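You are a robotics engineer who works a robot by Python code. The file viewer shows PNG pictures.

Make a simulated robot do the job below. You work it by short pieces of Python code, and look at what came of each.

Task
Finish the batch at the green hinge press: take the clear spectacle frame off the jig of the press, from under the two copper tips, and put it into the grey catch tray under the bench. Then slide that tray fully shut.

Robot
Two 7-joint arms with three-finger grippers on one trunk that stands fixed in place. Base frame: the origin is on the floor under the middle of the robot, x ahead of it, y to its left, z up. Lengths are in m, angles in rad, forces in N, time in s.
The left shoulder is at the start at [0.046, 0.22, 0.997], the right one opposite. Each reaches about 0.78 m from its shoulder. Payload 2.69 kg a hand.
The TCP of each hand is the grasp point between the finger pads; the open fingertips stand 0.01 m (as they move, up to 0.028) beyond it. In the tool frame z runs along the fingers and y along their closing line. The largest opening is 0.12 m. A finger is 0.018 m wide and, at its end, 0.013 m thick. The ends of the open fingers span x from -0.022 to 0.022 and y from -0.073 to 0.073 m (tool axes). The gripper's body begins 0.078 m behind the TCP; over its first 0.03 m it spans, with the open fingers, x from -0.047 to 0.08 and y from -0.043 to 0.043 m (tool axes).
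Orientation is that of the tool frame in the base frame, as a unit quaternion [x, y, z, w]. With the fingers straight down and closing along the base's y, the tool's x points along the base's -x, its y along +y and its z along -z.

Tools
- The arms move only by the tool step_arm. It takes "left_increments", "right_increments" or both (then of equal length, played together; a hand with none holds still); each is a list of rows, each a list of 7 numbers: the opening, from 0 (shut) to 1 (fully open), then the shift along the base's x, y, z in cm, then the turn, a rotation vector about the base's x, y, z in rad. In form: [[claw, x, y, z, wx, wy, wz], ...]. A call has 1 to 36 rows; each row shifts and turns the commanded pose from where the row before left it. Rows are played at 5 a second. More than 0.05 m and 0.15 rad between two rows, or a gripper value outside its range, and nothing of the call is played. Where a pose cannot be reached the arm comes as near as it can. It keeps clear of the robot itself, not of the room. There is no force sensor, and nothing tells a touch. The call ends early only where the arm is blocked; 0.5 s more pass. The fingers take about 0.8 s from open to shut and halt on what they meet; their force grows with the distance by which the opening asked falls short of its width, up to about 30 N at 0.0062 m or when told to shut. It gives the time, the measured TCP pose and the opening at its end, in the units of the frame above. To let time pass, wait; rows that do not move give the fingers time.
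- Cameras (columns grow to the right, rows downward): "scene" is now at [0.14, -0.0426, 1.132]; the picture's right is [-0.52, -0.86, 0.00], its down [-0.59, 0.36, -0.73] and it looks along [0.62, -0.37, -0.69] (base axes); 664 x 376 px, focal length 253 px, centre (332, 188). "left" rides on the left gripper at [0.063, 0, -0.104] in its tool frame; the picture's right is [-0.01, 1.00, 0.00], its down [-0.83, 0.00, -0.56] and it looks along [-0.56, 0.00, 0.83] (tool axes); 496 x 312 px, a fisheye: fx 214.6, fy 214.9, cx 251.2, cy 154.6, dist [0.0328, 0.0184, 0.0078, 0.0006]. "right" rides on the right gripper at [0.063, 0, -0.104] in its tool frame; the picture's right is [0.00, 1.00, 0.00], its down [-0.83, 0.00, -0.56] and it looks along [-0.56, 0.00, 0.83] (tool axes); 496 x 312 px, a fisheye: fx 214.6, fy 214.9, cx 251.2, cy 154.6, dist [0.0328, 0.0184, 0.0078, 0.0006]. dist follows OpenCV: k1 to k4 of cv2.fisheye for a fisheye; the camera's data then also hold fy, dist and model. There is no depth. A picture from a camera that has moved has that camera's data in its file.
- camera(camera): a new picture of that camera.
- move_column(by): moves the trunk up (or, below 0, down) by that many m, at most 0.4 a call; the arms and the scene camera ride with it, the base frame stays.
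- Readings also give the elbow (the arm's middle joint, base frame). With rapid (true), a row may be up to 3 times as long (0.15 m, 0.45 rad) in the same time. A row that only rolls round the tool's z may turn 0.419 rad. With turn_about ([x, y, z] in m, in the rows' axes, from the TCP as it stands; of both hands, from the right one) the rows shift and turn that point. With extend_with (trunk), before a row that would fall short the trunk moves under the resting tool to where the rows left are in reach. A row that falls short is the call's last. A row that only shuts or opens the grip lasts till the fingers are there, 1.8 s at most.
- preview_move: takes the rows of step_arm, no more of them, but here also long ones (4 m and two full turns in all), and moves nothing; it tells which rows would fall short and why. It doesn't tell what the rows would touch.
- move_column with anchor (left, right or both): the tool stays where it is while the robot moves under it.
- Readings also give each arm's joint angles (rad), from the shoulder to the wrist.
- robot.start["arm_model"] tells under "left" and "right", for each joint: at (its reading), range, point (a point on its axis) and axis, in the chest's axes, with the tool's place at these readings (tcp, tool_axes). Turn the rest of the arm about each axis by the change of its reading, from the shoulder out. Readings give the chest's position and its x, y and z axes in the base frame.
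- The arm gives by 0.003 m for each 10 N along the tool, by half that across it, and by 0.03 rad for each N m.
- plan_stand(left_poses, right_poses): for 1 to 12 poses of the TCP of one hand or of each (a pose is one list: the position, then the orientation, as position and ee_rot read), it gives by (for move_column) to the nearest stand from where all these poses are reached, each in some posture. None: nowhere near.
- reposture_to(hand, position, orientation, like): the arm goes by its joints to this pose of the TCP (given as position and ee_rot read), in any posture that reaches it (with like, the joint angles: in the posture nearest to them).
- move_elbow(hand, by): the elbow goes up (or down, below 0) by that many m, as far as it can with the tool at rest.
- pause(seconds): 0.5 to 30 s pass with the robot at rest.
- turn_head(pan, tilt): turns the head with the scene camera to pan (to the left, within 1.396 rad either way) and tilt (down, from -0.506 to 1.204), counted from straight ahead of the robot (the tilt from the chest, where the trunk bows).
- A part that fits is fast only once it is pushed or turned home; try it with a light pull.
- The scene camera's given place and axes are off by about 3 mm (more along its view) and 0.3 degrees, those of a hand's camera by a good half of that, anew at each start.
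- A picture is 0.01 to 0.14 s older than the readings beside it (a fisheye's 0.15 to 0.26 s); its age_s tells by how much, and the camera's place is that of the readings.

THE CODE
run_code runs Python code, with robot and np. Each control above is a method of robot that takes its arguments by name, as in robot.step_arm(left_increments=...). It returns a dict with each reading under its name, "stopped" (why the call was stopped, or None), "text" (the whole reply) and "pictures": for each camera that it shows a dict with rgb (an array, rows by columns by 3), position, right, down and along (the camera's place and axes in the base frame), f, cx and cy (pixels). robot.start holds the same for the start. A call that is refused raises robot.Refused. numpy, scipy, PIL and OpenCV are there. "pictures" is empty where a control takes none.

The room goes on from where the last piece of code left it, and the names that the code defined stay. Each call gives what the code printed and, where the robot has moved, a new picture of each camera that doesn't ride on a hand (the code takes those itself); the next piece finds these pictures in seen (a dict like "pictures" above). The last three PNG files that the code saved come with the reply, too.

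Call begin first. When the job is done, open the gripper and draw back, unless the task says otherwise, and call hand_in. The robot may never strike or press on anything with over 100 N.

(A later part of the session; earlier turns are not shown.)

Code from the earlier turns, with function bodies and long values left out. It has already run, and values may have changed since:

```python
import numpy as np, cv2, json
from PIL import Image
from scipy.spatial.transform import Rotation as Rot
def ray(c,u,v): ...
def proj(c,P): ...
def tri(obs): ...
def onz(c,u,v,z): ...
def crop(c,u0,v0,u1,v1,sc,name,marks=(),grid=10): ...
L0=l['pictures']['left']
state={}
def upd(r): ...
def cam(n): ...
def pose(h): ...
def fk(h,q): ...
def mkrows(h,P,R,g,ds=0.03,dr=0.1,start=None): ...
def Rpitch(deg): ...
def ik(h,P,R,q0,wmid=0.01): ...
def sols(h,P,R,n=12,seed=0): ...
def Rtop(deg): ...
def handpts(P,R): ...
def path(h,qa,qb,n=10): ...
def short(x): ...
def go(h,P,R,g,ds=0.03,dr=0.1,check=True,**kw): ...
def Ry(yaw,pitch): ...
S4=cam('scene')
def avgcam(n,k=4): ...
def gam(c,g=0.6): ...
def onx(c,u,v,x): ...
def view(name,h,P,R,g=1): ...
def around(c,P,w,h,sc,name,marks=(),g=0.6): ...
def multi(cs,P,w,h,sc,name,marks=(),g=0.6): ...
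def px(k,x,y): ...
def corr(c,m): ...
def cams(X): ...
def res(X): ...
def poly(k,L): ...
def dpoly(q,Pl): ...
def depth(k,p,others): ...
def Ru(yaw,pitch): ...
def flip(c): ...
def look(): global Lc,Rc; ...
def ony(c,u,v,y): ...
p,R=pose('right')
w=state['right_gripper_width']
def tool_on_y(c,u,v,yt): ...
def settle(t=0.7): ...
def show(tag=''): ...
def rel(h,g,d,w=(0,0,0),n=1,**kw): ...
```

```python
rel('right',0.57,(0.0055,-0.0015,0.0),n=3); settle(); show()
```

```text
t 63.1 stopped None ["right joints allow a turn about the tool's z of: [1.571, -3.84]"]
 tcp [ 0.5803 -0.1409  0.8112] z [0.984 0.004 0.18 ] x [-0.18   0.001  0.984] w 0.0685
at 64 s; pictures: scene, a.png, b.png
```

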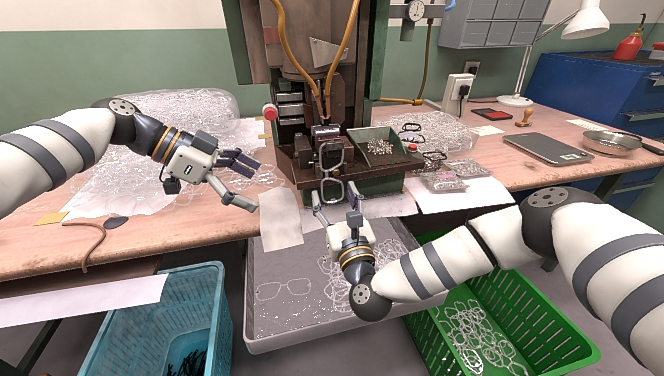

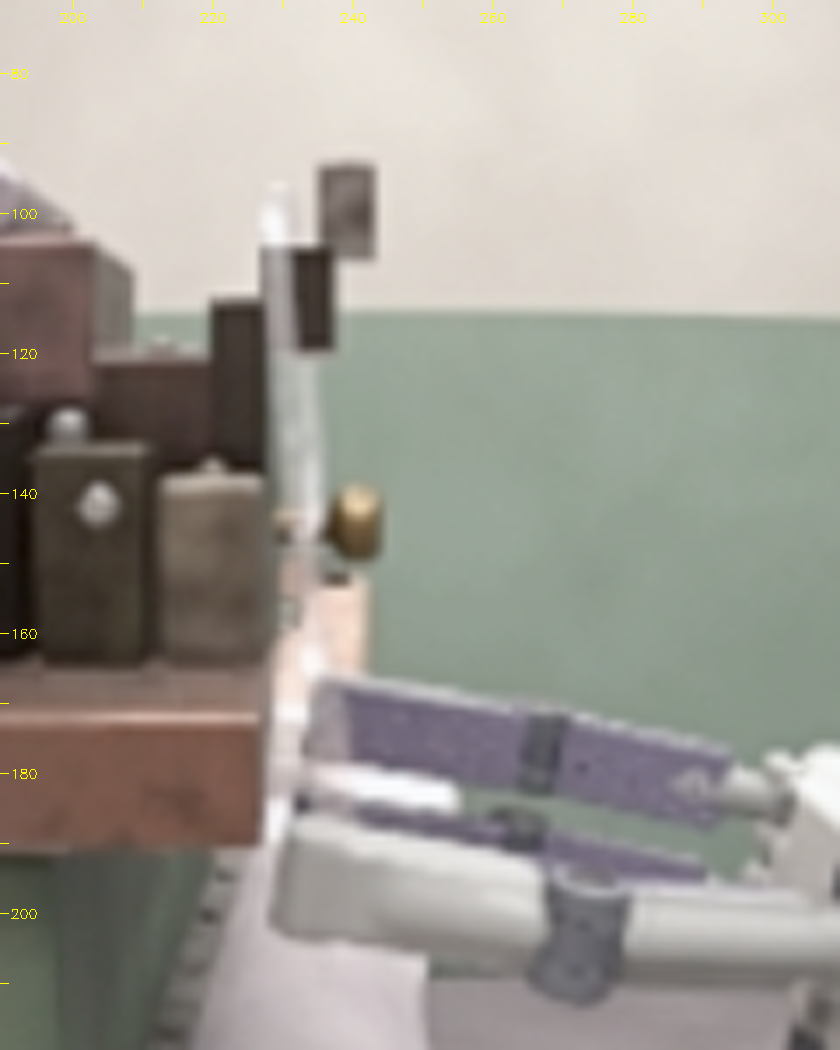

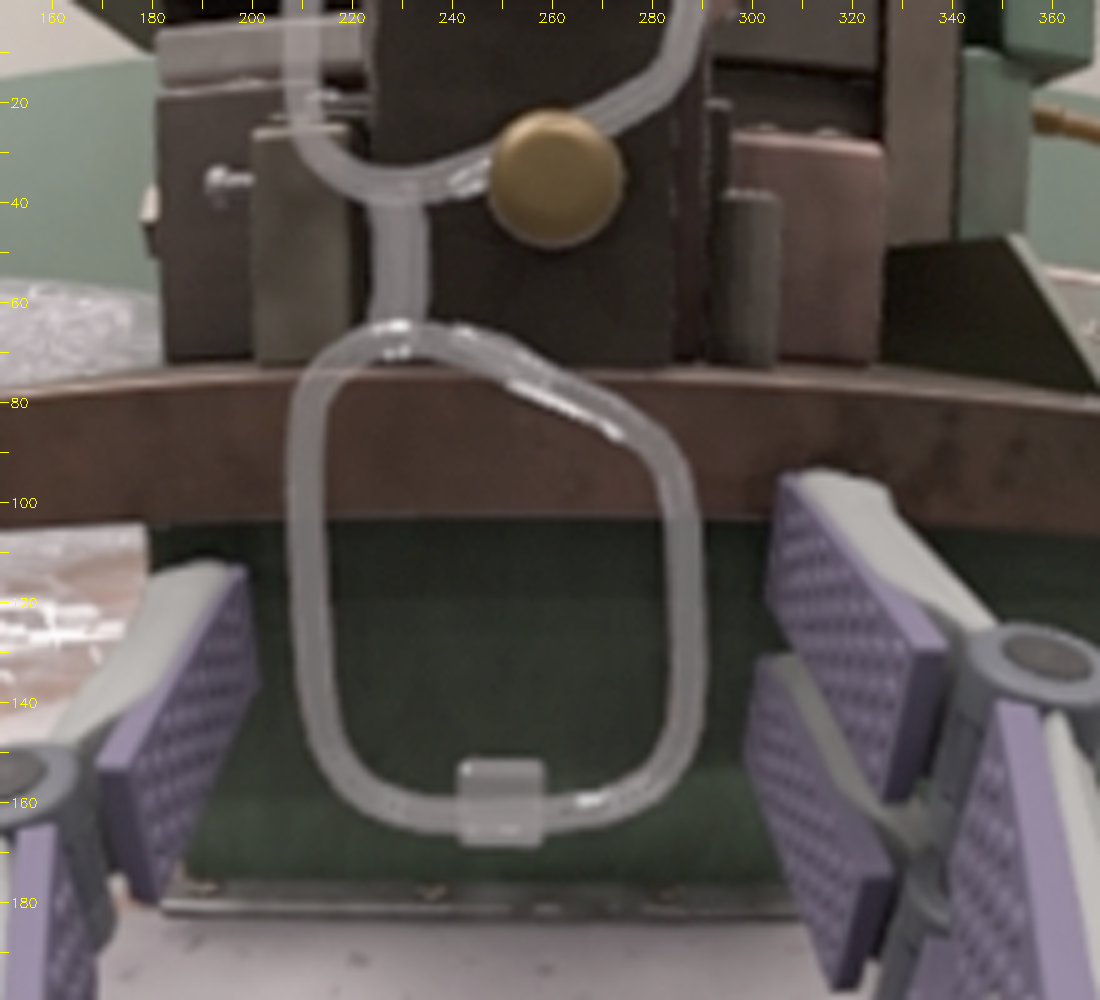

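```python
G=0.385
x=robot.step_arm(right_increments=[[g,0,0,0,0,0,0] for g in (0.51,0.46,0.425,G,G)]); upd(x); short(x); settle(); show()
```

```text
t 65.1 stopped None ["right joints allow a turn about the tool's z of: [1.571, -3.84]"]
 tcp [ 0.5803 -0.1409  0.8111] z [0.984 0.004 0.179] x [-0.179  0.001  0.984] w 0.0525
at 66 s; pictures: scene, a.png, b.png
```

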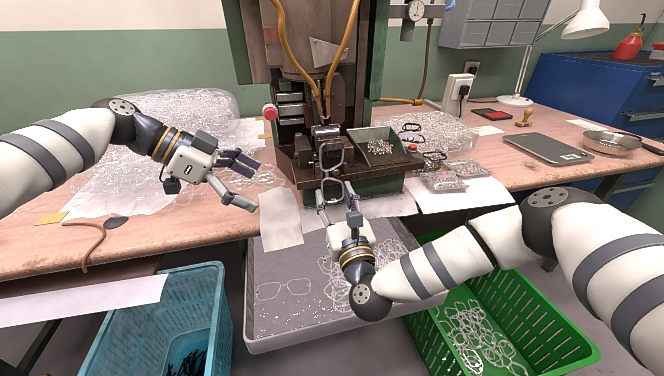

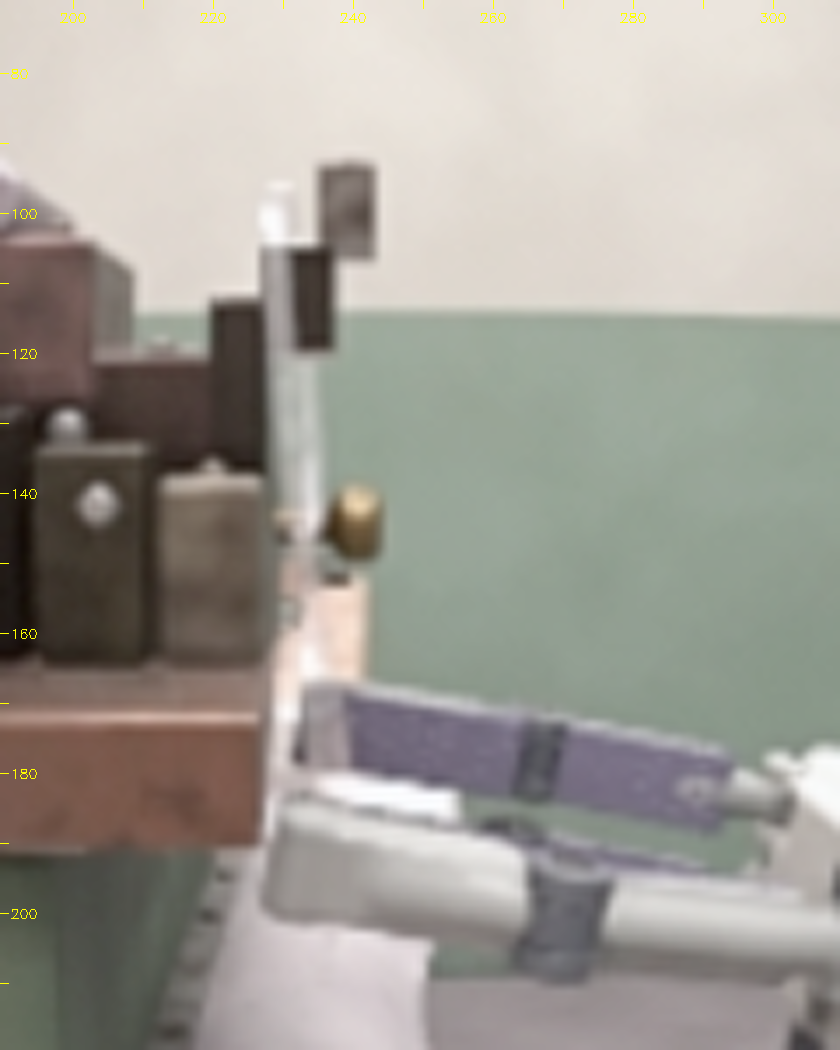

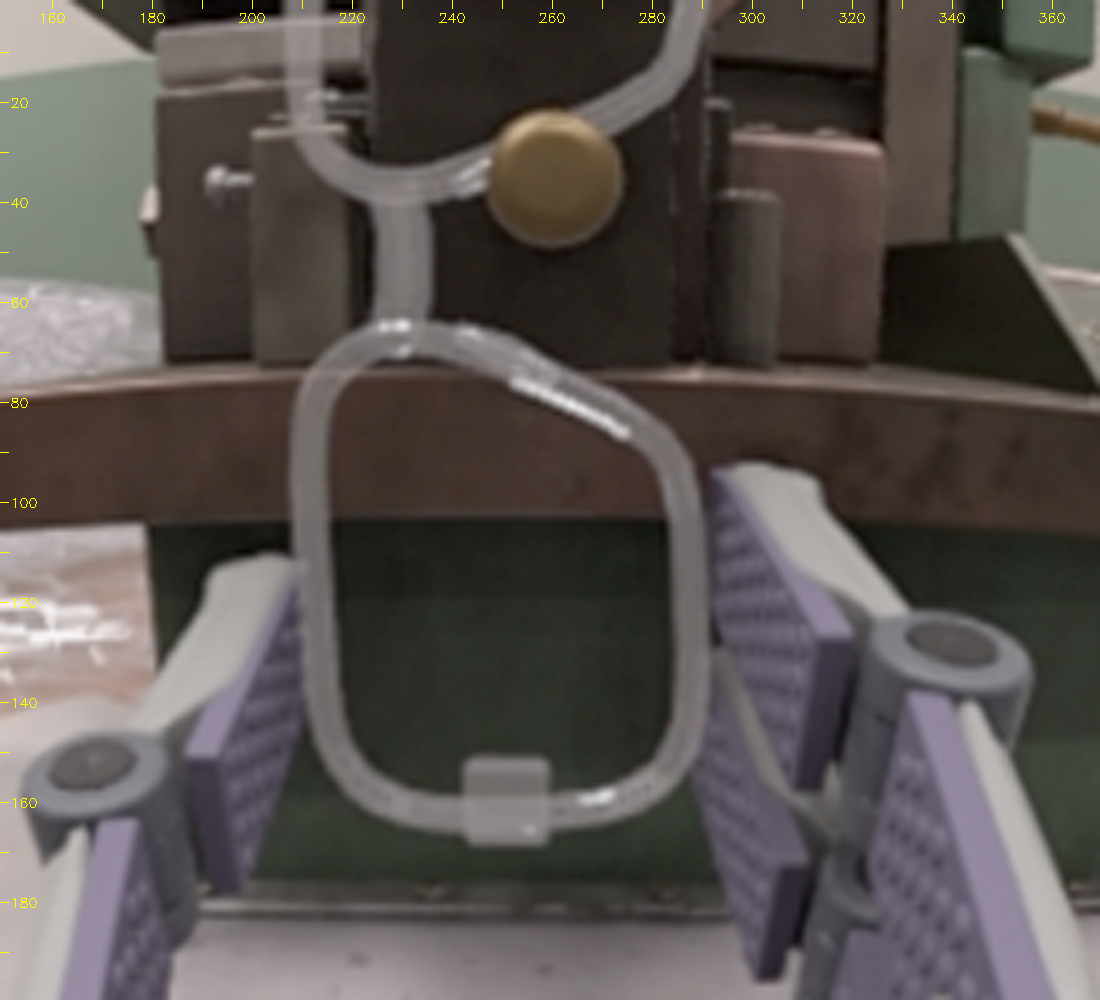

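```python
def show(tag=''):
    global Sc
    look(); Sc=avgcam('scene',3); p,R=pose('right'); print(tag,'tcp',p,'z',R.as_matrix()[:,2].round(3),'x',R.as_matrix()[:,0].round(3),'w',state['right_gripper_width'])
    crop(gam(Lc,.7),190,60,310,210,6,'_a.bmp'); crop(gam(Sc,.7),295,115,370,215,9,'_b.bmp'); crop(gam(Rc,.7),170,0,340,180,5,'b.png')
    Image.fromarray(np.hstack([np.array(Image.open(f)) for f in('_a.bmp','_b.bmp')])).save('a.png')
rel('right',G,(-0.001,-0.002,0.006),n=4); settle(); show()
```

```text
t 67.0 stopped None ["right joints allow a turn about the tool's z of: [1.571, -3.84]"]
 tcp [ 0.5795 -0.1448  0.8185] z [0.984 0.002 0.179] x [-0.179  0.001  0.984] w 0.0525
at 68 s; pictures: scene, b.png, a.png
```

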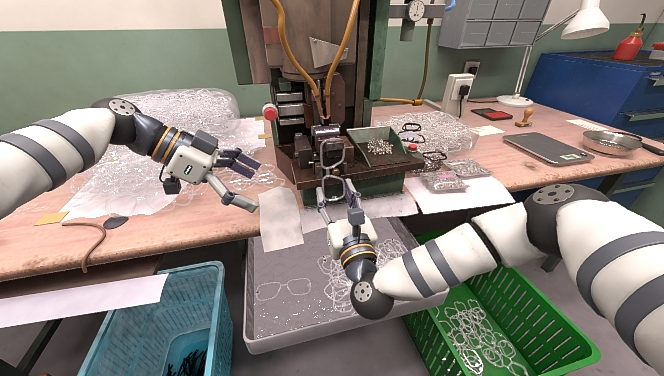

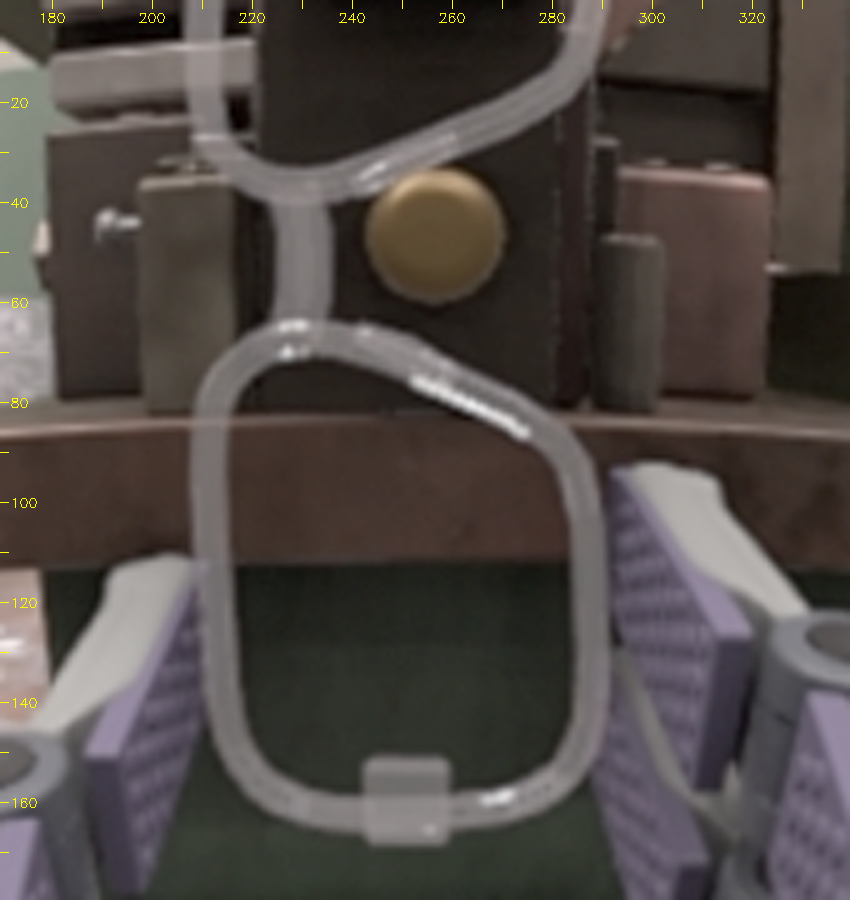

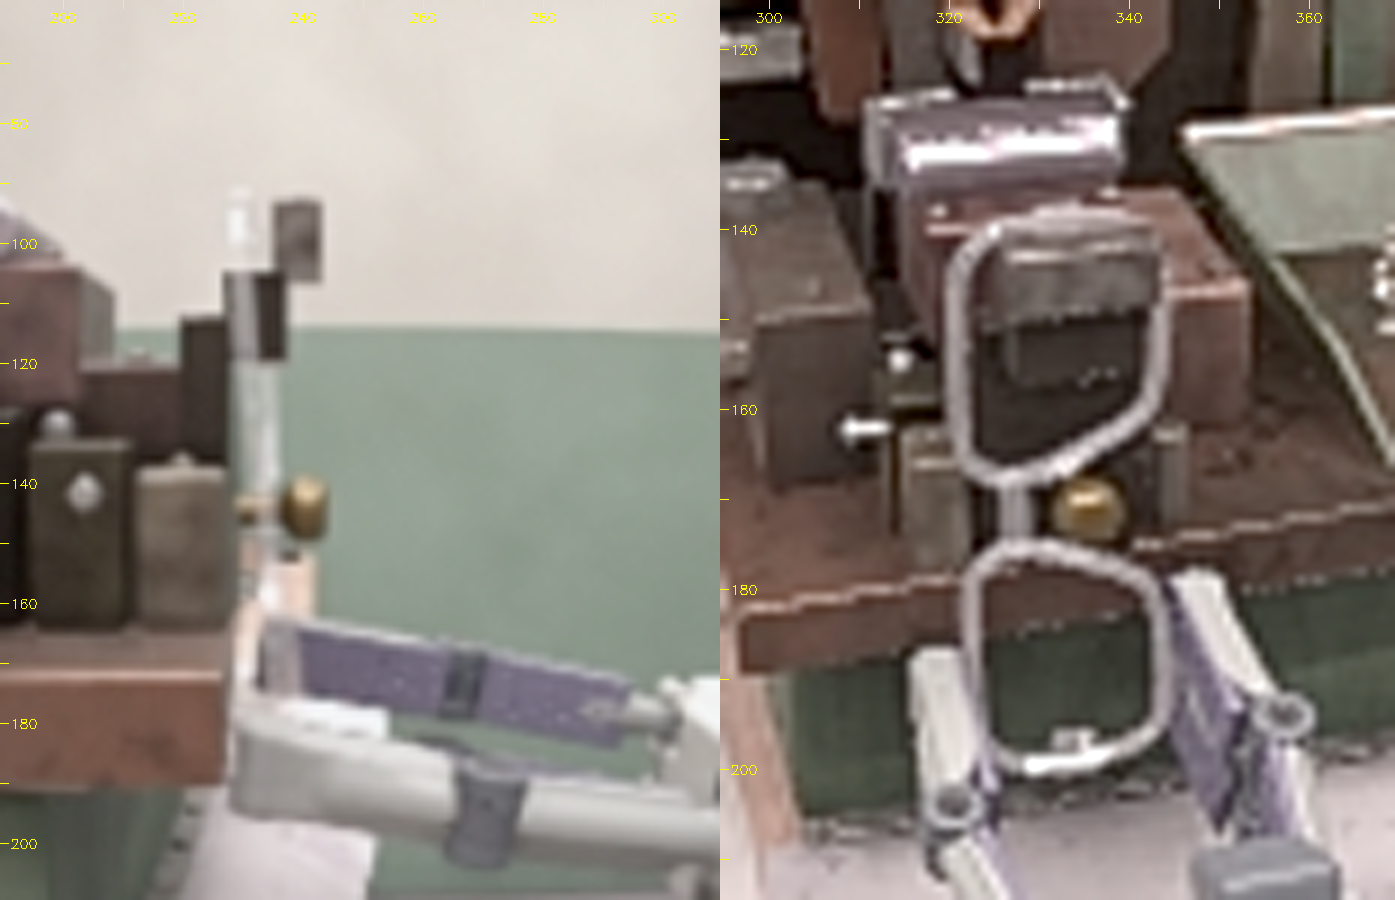

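```python
piv=np.array([0.6045,-0.1448,0.94])
rel('right',G,(0,0,0),(0,np.radians(7),0),n=6,turn_about=(piv-pose('right')[0]).tolist()); settle(); show()
```

```text
t 69.3 stopped None ["right joints allow a turn about the tool's z of: [1.92, -3.665]"]
 tcp [ 0.5644 -0.1432  0.8222] z [0.999 0.001 0.054] x [-0.054 -0.001  0.999] w 0.0525
at 70 s; pictures: scene, b.png, a.png
```

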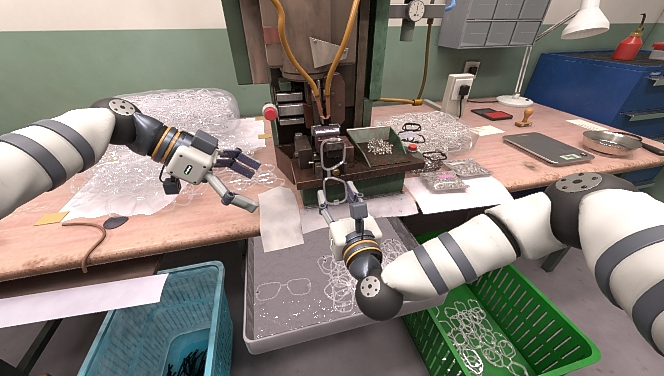

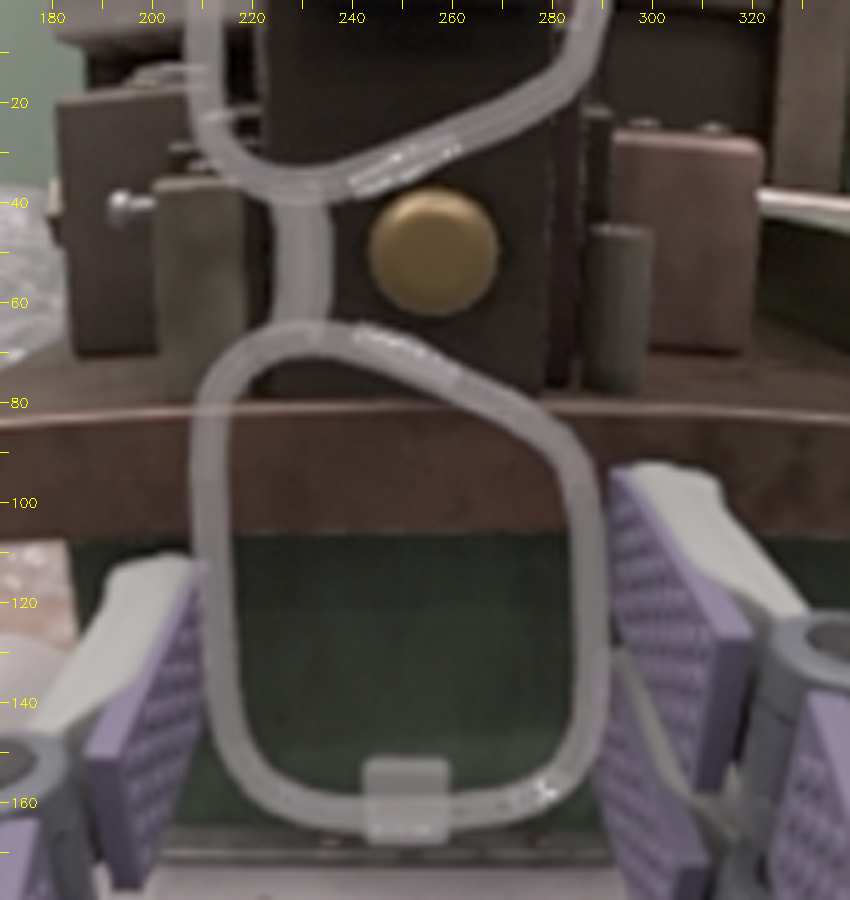

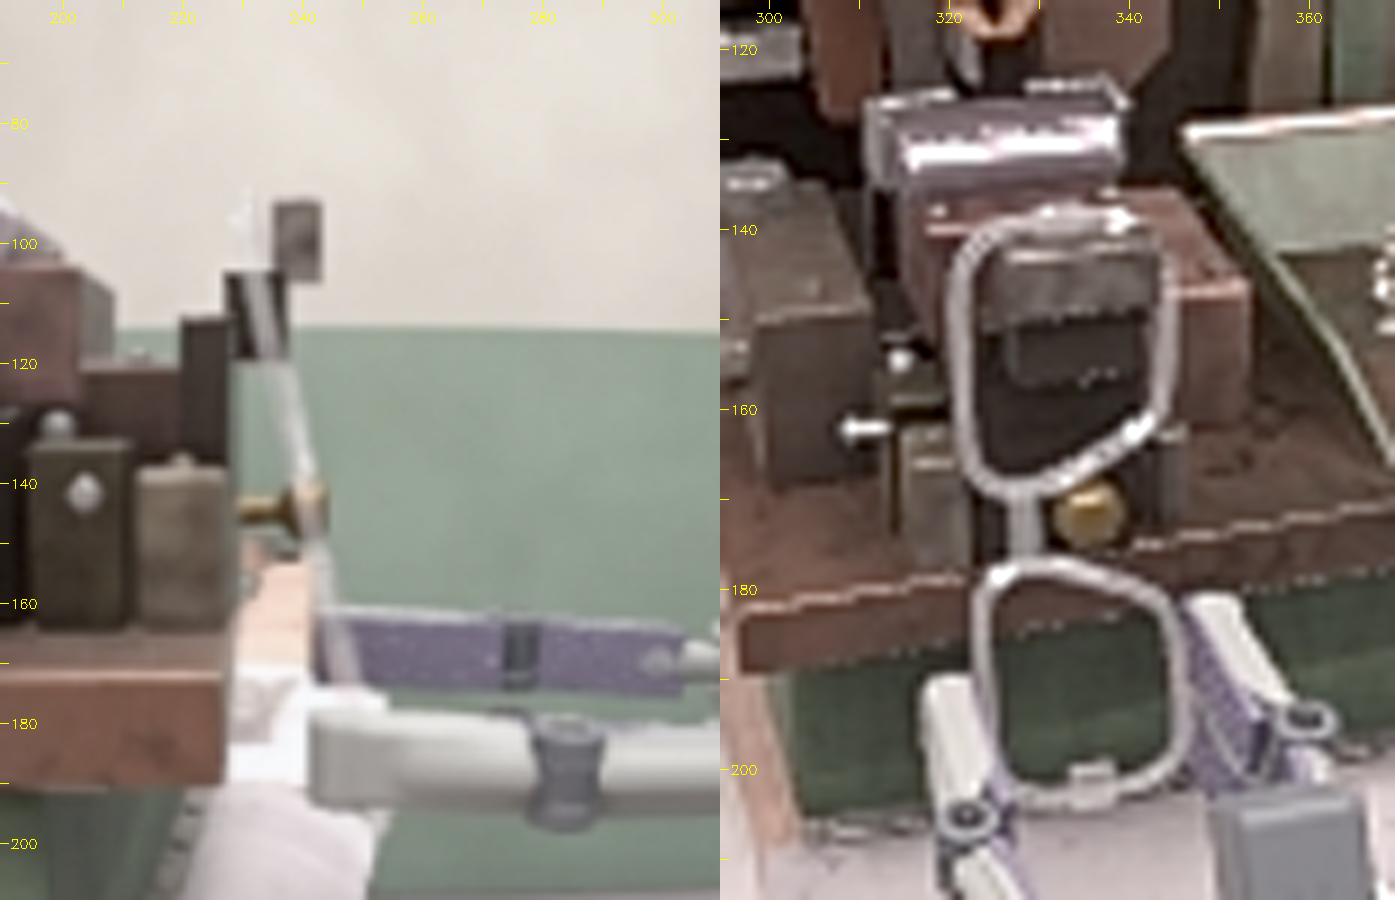

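```python
rel('right',G,(0,-0.001,0),(0,np.radians(6),0),n=5,turn_about=(piv-pose('right')[0]).tolist()); settle()
print(pose('right')[0])
rel('right',G,(0.0,0,0.013),n=6); settle(); show()
```

```text
t 71.4 stopped None ["right joints allow a turn about the tool's z of: [2.094, -3.491]"]
[ 0.5534 -0.145   0.8271]
t 73.5 stopped None ["right joints allow a turn about the tool's z of: [2.094, -3.491]"]
 tcp [ 0.5534 -0.144   0.8384] z [ 0.999  0.006 -0.048] x [0.048 0.    0.999] w 0.0525
at 74 s; pictures: scene, b.png, a.png
```

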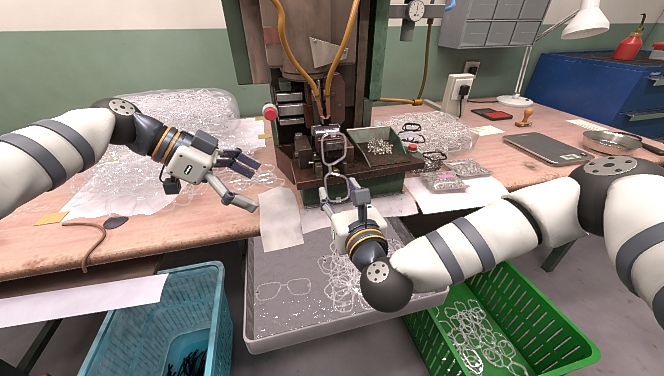

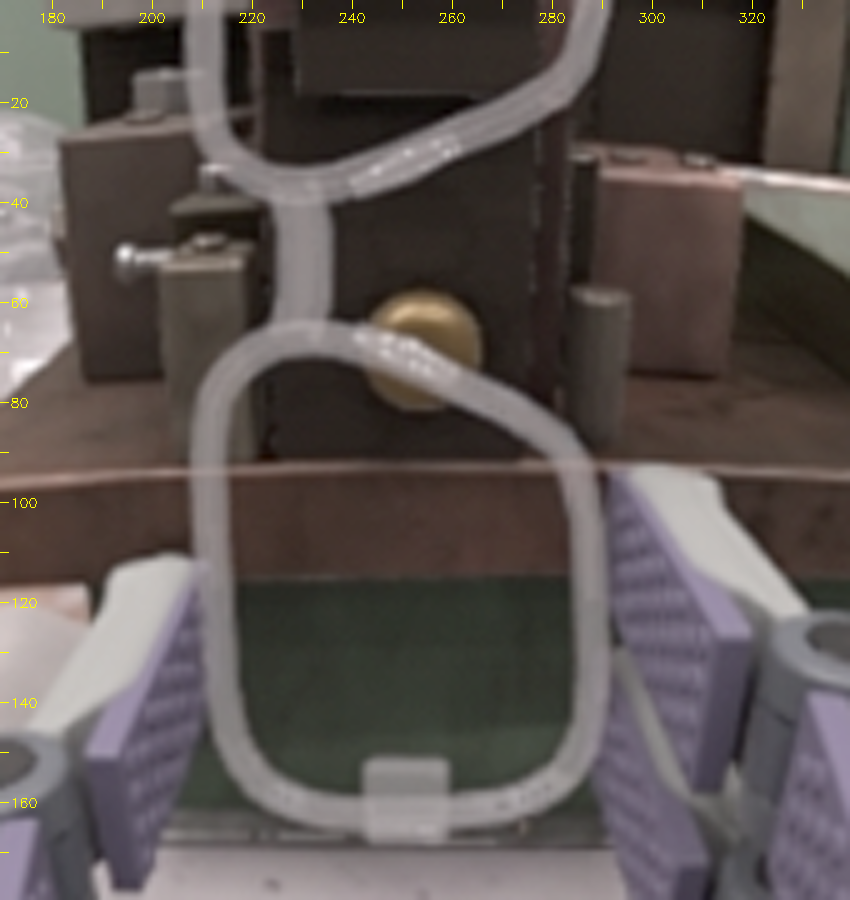

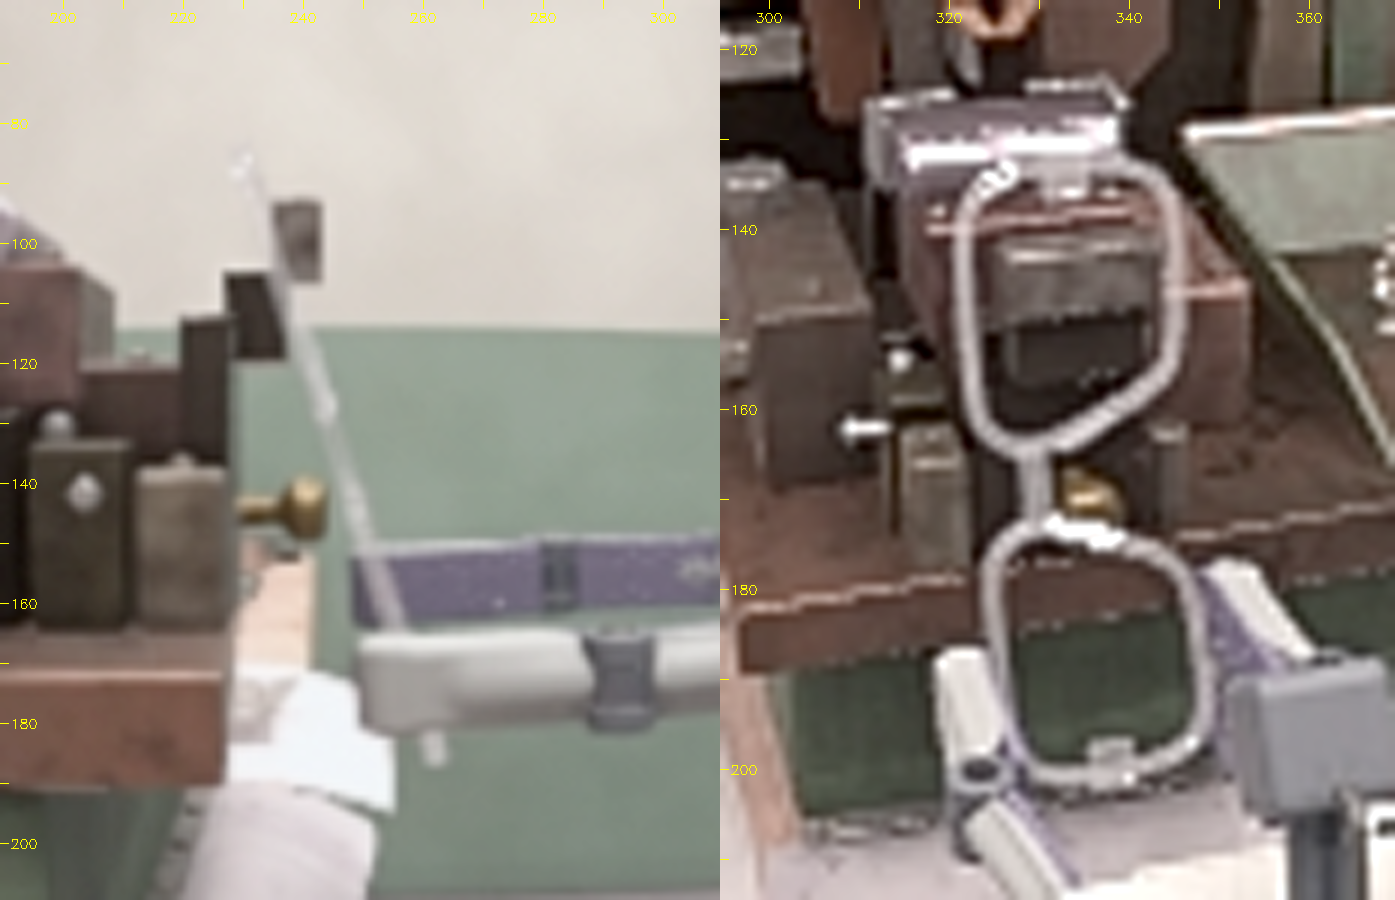

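```python
rel('right',G,(-0.010,0,0.004),n=4)
rel('right',G,(-0.03,0,0.002),n=6); settle(); show()
```

```text
t 75.5 stopped None ["right joints allow a turn about the tool's z of: [2.094, -3.491]"]
t 77.1 stopped None ["right joints allow a turn about the tool's z of: [2.094, -3.491]"]
 tcp [ 0.513  -0.1452  0.8454] z [ 0.999  0.004 -0.048] x [0.048 0.002 0.999] w 0.0525
at 78 s; pictures: scene, b.png, a.png
```

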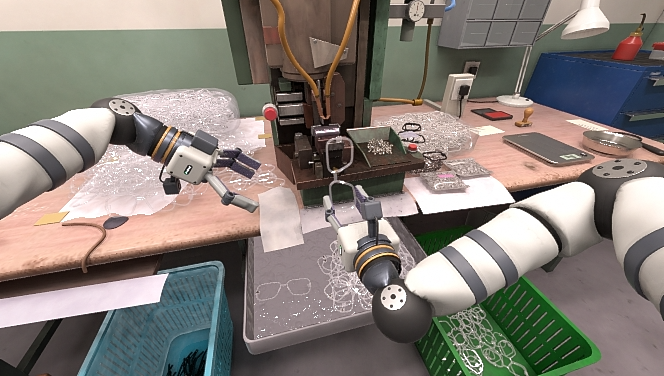

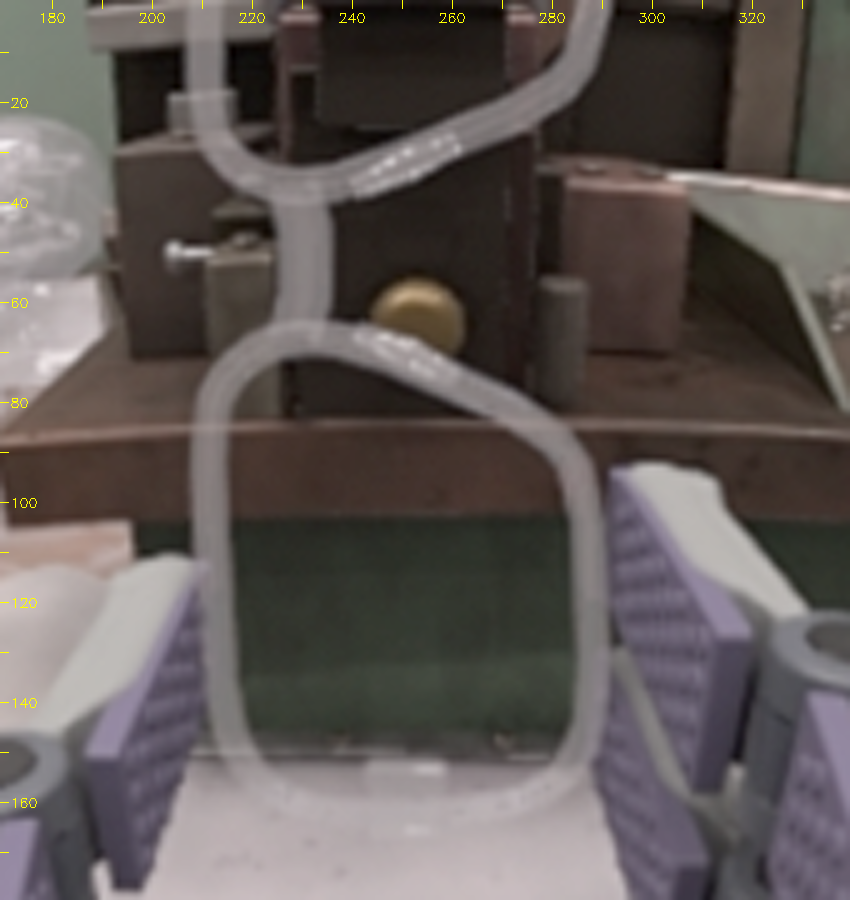

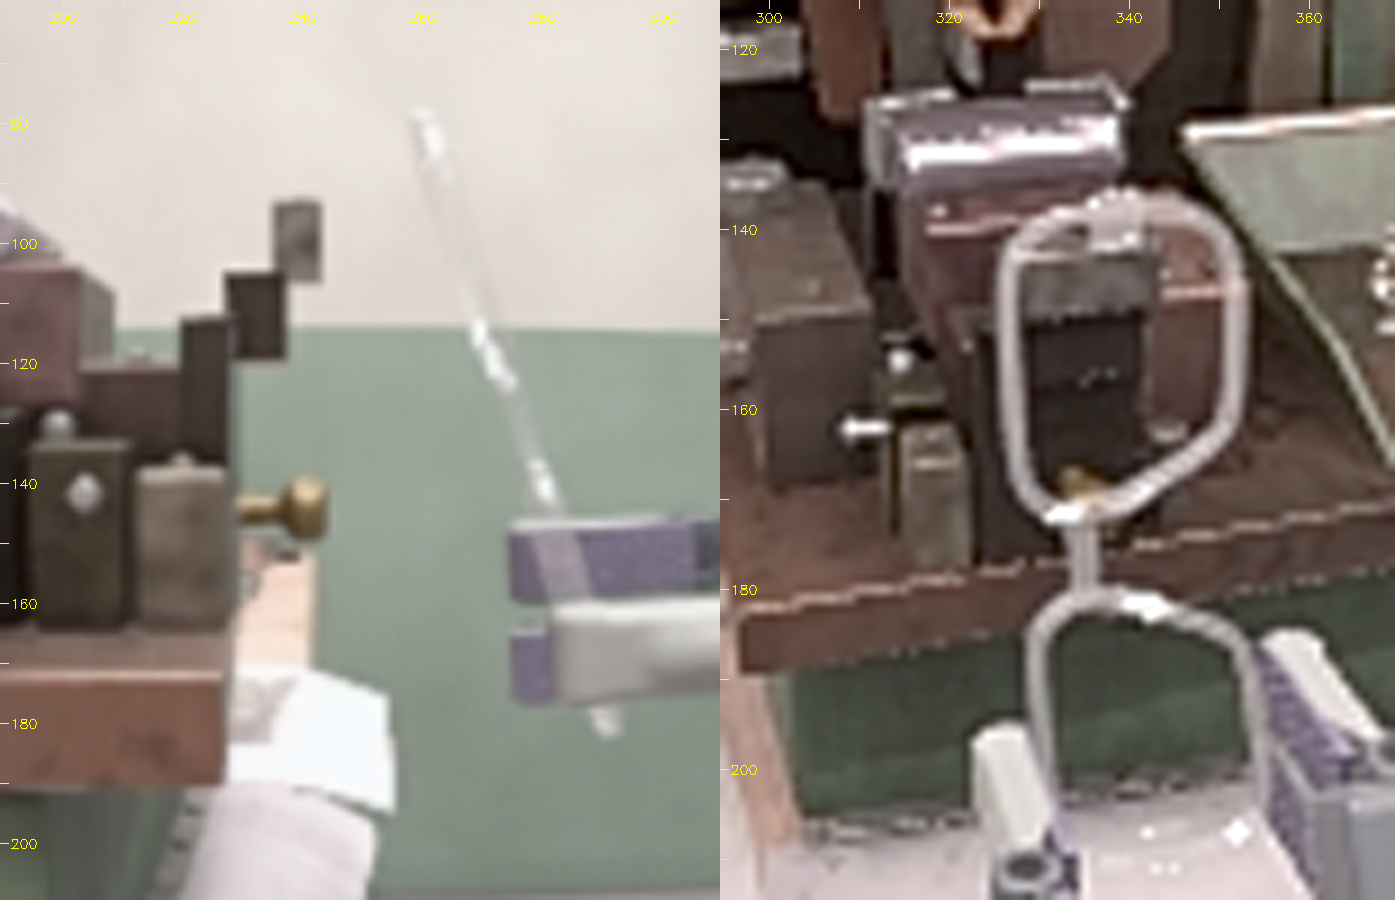

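```python
go('left',np.array((0.50,0.12,0.89)),Ru(-90,45),1)
go('left',np.array((0.42,0.16,0.78)),Ru(-70,25),1); settle()
L3=flip(avgcam('left',3)); print(L3['position'])
Image.fromarray(gam(L3,.8)['rgb']).resize((1488,936),Image.LANCZOS).save('a.png')
crop(S4,230,190,460,370,5,'b.png')
```

```text
t 79.3 stopped None ["left joints allow a turn about the tool's z of: [2.094, -5.236]"]
left [0.5    0.1195 0.8906] err [ 0.     -0.0005  0.0006] 0.009 w 0.1199 q [2.068, 0.805, 1.607, 1.435, -0.866, -1.22, -1.03]
t 80.8 stopped None ["left joints allow a turn about the tool's z of: [2.618, -3.316]"]
left [0.4192 0.1602 0.7799] err [-0.0008  0.0002 -0.0001] 0.004 w 0.1199 q [2.173, 1.025, 1.293, 2.037, -1.428, -0.997, -0.264]
[0.3844 0.2531 0.8476]
at 82 s; pictures: scene, a.png, b.png
```

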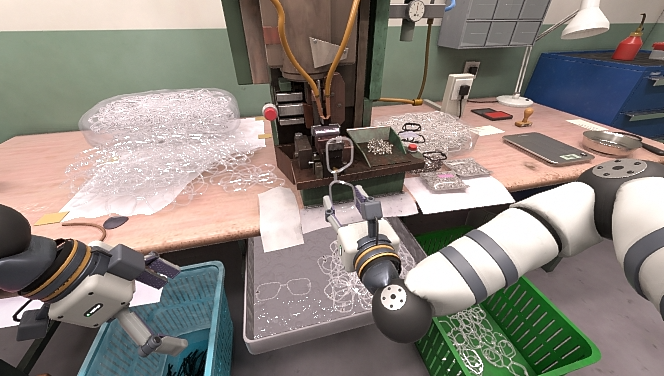

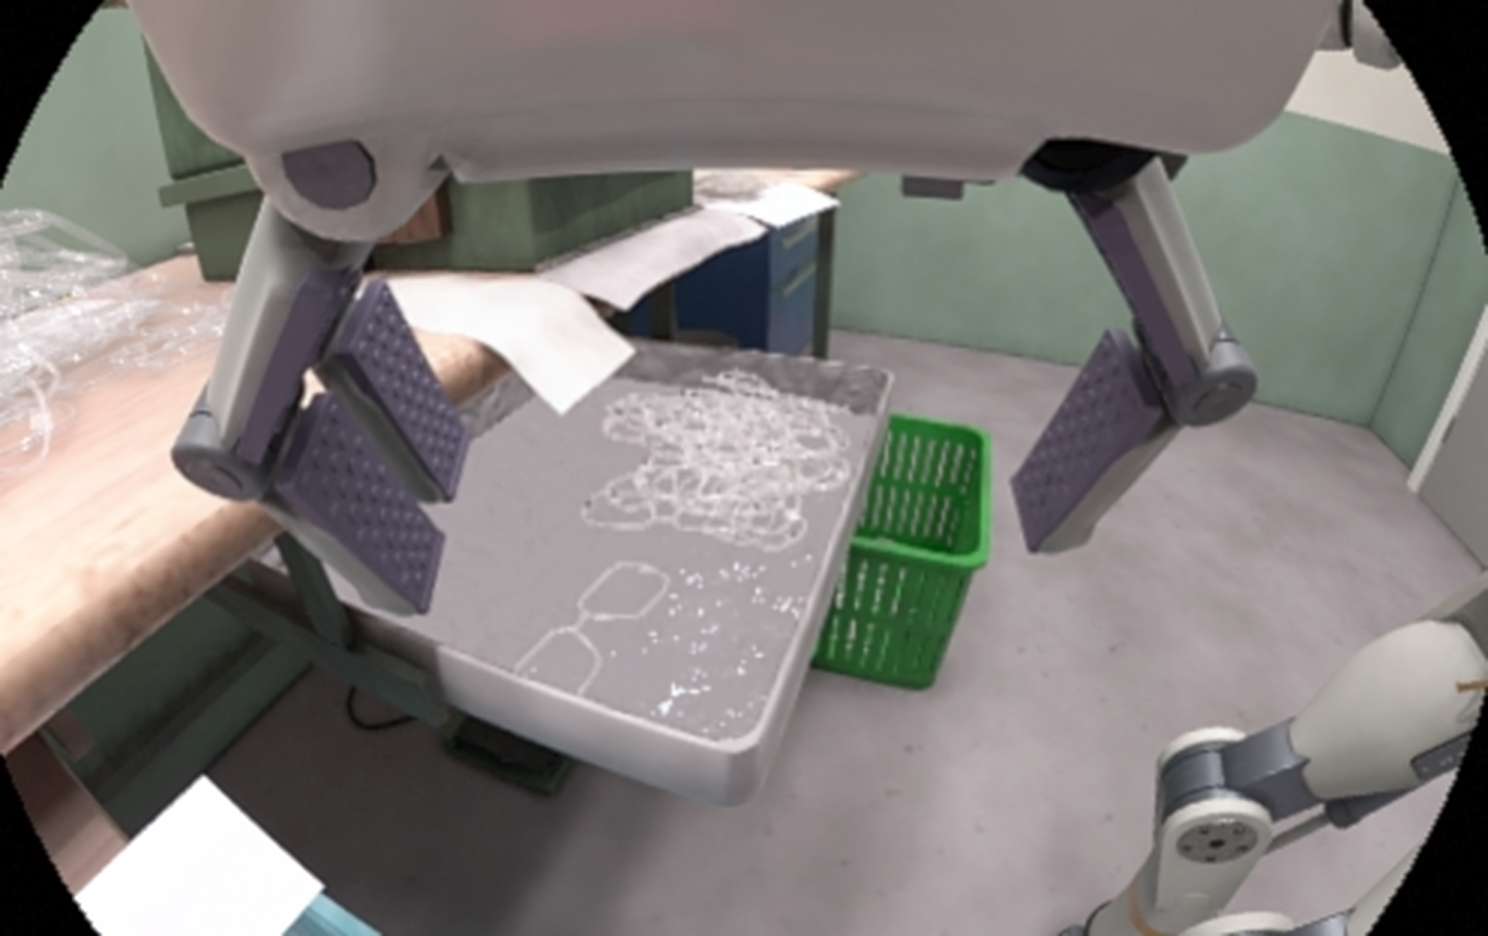

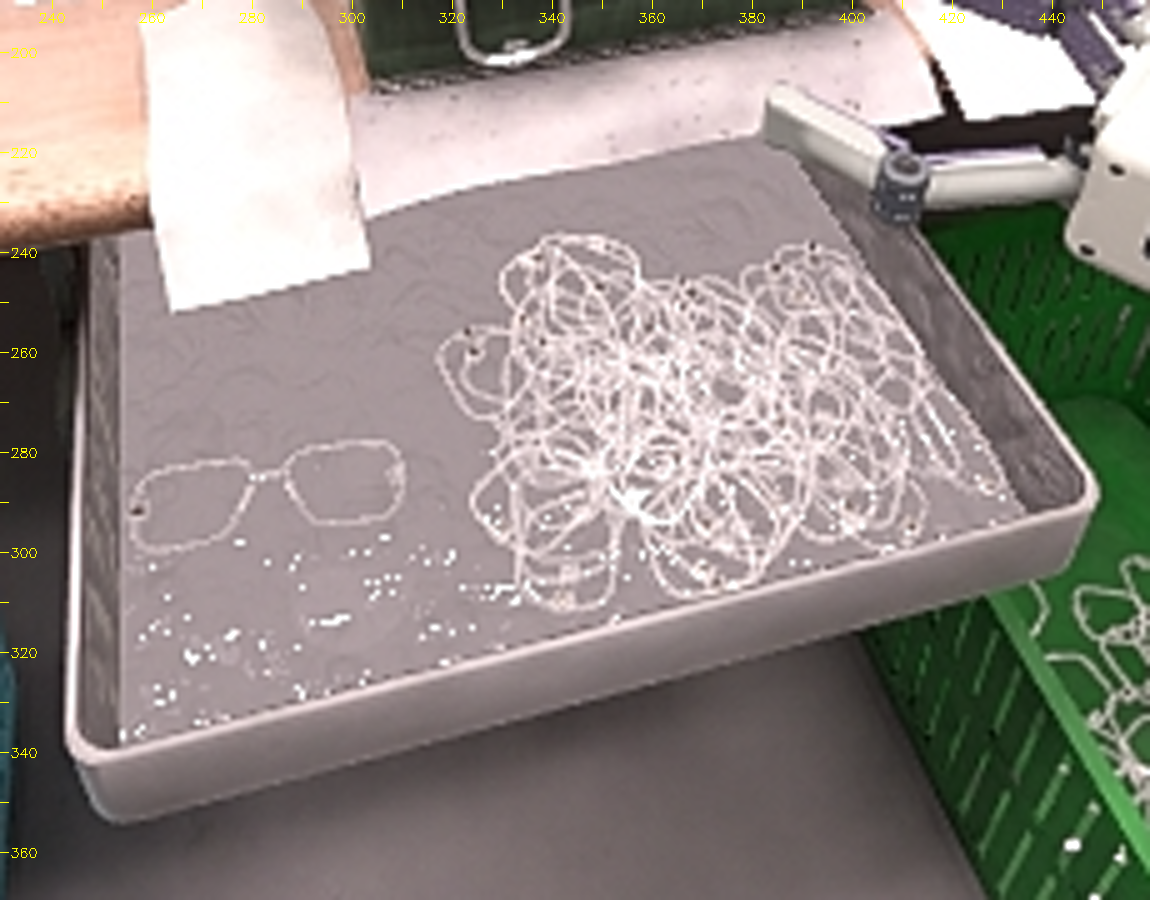

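```python
def l3(x,y): return (L3,x/3-.33,y/3-.33)
def s4(x,y): return (S4,230+x/5-.5,190+y/5-.5)
pts={'rim FL':[l3(745,745),s4(82,752)],'rim FR':[l3(890,373),s4(1093,497)],'bot FL':[l3(735,805),s4(108,820)],
'lone bridge':[l3(580,620),s4(268,476),(L0,241.5,129)],'lone R hinge':[l3(643,567),s4(400,472)],
'pile dot':[l3(587,508),s4(468,335)],'paper L':[l3(562,413),s4(172,311)],'paper R':[l3(635,350),s4(370,266)],
'paper2 L':[l3(626,308),s4(362,222)],'paper2 R':[l3(768,230),s4(942,112)]}
for k,o in pts.items():
    P,e=tri(o); print(k,P.round(4),e)
for z in (0.58,0.585,0.59):
    print(z,[onz(*q,z).round(3) for q in (s4(300,703),s4(600,622),s4(900,551),l3(800,640),l3(850,510),l3(600,698),s4(75,550),s4(1020,385))])
for n,q in {'lone TL':s4(140,475),'lone BL':s4(145,550),'lone TR':s4(395,442),'lone BR':s4(385,520),'pile L':s4(438,365),'pile L2':s4(472,505),'pile L3':s4(520,600)}.items(): print(n,onz(*q,0.535).round(3))
```

```text
rim FL [0.4397 0.0865 0.5943] [array([-1.1, -1. ]), array([-0.3,  1.2])]
rim FR [ 0.4387 -0.3843  0.5931] [array([-0.6, -0.5]), array([0.3, 1.2])]
bot FL [0.4427 0.0866 0.5323] [array([0.1, 0.1]), array([ 0. , -0.1])]
lone bridge [0.5798 0.002  0.5482] [array([ 1.1, -0.2]), array([0.4, 1.7]), array([0.5, 1.6])]
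lone R hinge [ 0.5701 -0.0661  0.5451] [array([-0.6, -0.5]), array([0.1, 0.7])]
pile dot [ 0.6525 -0.1224  0.5426] [array([-0.8, -0.7]), array([0.2, 0.9])]
paper L [0.5524 0.0277 0.7174] [array([-1. , -0.9]), array([0.2, 0.9])]
paper R [ 0.5581 -0.0594  0.7167] [array([-0.7, -0.6]), array([0.2, 0.7])]
paper2 L [ 0.561  -0.0579  0.7423] [array([-0.5, -0.5]), array([0.2, 0.6])]
paper2 R [ 0.565  -0.3455  0.7395] [array([-0.8, -0.8]), array([0.5, 1.3])]
0.58 [array([ 0.447, -0.002,  0.58 ]), array([ 0.449, -0.138,  0.58 ]), array([ 0.446, -0.287,  0.58 ]), array([0.434, 0.   , 0.58 ]), array([ 0.433, -0.137,  0.58 ]), array([0.521, 0.077, 0.58 ]), array([0.545, 0.094, 0.58 ]), array([ 0.517, -0.398,  0.58 ])]
0.585 [array([ 0.444, -0.002,  0.585]), array([ 0.446, -0.137,  0.585]), array([ 0.444, -0.285,  0.585]), array([0.433, 0.005, 0.585]), array([ 0.432, -0.13 ,  0.585]), array([0.519, 0.081, 0.585]), array([0.541, 0.093, 0.585]), array([ 0.514, -0.394,  0.585])]
0.59 [array([ 0.442, -0.002,  0.59 ]), array([ 0.443, -0.136,  0.59 ]), array([ 0.441, -0.283,  0.59 ]), array([0.433, 0.01 , 0.59 ]), array([ 0.431, -0.123,  0.59 ]), array([0.516, 0.084, 0.59 ]), array([0.538, 0.092, 0.59 ]), array([ 0.511, -0.391,  0.59 ])]
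lone TL [0.613 0.07  0.535]
lone BL [0.567 0.068 0.535]
lone TR [ 0.599 -0.068  0.535]
lone BR [ 0.553 -0.054  0.535]
pile L [ 0.645 -0.102  0.535]
pile L2 [ 0.55  -0.101  0.535]
pile L3 [ 0.493 -0.112  0.535]
at 82 s; pictures: none, as the robot has not moved
```

```python
def lean(deg): return Rot.from_euler('y',-deg,degrees=True)   # tail toward the robot
W=[((0.46,-0.14,0.80),Ry(15,72)),((0.43,-0.10,0.74),Ry(50,42)),((0.475,-0.06,0.68),lean(8)*Ry(88,9)),((0.503,-0.055,0.575),lean(8)*Ry(90,8))]
def plan(h,W,g,ds=0.03,dr=0.1):
    rows=[];st=pose(h)
    for P,R in W: rows+=mkrows(h,P,R,g,ds,dr,start=st); st=(np.array(P),R)
    return rows
rows=plan('right',W,G); print(len(rows)); print(robot.preview_move(right_increments=rows[:36])['text'])
q=np.array(state['right_joint angles'])
for P,R in W:
    q,ep,er,m=ik('right',np.array(P),R,q,0.02); pts_=fk('right',q)[2]
    print(P,q.round(2),round(ep,4),round(m,2),'elbow',pts_[3].round(2),'wrist',pts_[5].round(2),'free end',(P+R.apply([0.122,0,0.048])).round(3),'cam',(P+R.apply([0.11,0,-0.11])).round(3))
push=[list(P)+Ry(0,a).as_quat().tolist() for P,a in (((0.39,-0.15,0.565),70),((0.62,-0.15,0.565),75))]
print(robot.plan_stand(right_poses=[list(P)+R.as_quat().tolist() for P,R in W[2:]]+push)['text'])
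```

```text
25
every row is in reach
(0.46, -0.14, 0.8) [ 1.65  1.02  1.36  2.44 -0.24  1.19  1.64] 0.0 0.08 elbow [ 0.21 -0.45  0.93] wrist [ 0.26 -0.19  0.87] free end [ 0.541 -0.118  0.901] cam [ 0.392 -0.158  0.939]
(0.43, -0.1, 0.74) [1.94 0.99 1.28 2.21 0.93 0.67 0.62] 0.0 0.3 elbow [ 0.23 -0.45  0.98] wrist [ 0.34 -0.21  0.9 ] free end [ 0.509 -0.006  0.786] cam [ 0.435 -0.094  0.895]
(0.475, -0.06, 0.68) [ 1.99  0.43  1.24  1.62  1.47  1.04 -0.32] 0.0 0.84 elbow [ 0.32 -0.32  0.98] wrist [ 0.44 -0.09  0.9 ] free end [0.483 0.068 0.653] cam [0.461 0.031 0.805]
(0.503, -0.055, 0.575) [ 1.73  0.28  1.23  1.23  1.41  0.92 -0.53] 0.0 0.68 elbow [ 0.32 -0.27  0.91] wrist [ 0.47 -0.09  0.79] free end [0.507 0.072 0.545] cam [0.486 0.039 0.698]
by: -0.1
at 82 s; pictures: scene
```

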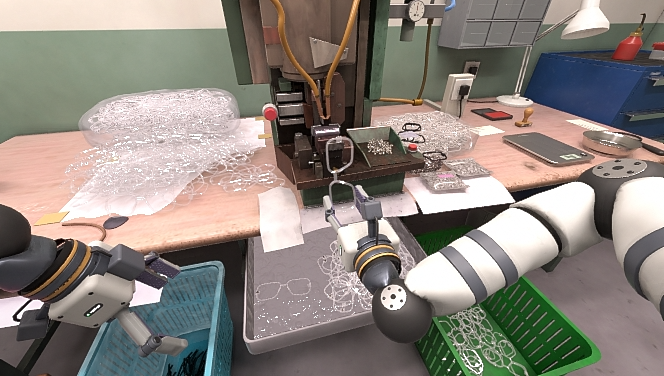

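```python
go('left',np.array((0.40,0.22,0.74)),Ru(-70,28),1)
rows=plan('right',W[:3],G,ds=0.02,dr=0.08); print(len(rows))
t=robot.preview_move(right_increments=rows)['text']; print(t)
if 'every row' in t:
    x=robot.step_arm(right_increments=rows); upd(x); short(x); settle()
def show2():
    look(); p,R=pose('right'); print('tcp',p,'z',R.as_matrix()[:,2].round(3),'x',R.as_matrix()[:,0].round(3),'w',state['right_gripper_width'],state['right_joint angles'])
    Image.fromarray(gam(Lc,.8)['rgb']).resize((1488,936),Image.LANCZOS).save('a.png'); Image.fromarray(gam(Rc,.9)['rgb']).resize((1488,936),Image.LANCZOS).save('b.png')
show2(); RA=Rc; LA=Lc
```

```text
t 82.6 stopped None ["left joints allow a turn about the tool's z of: [2.443, -3.491]"]
left [0.4002 0.2206 0.7398] err [ 0.0002  0.0006 -0.0002] 0.006 w 0.1199 q [2.016, 1.241, 1.293, 2.046, -1.435, -0.913, -0.508]
26
every row is in reach
t 88.2 stopped None ["right joints allow a turn about the tool's z of: [0.873, -5.76]"]
tcp [ 0.4757 -0.0595  0.6797] z [ 0.146  0.153 -0.977] x [0.017 0.987 0.157] w 0.0525 [2.524, -0.278, 0.148, 1.607, 0.374, -0.319, 1.566]
at 89 s; pictures: scene, a.png, b.png
```

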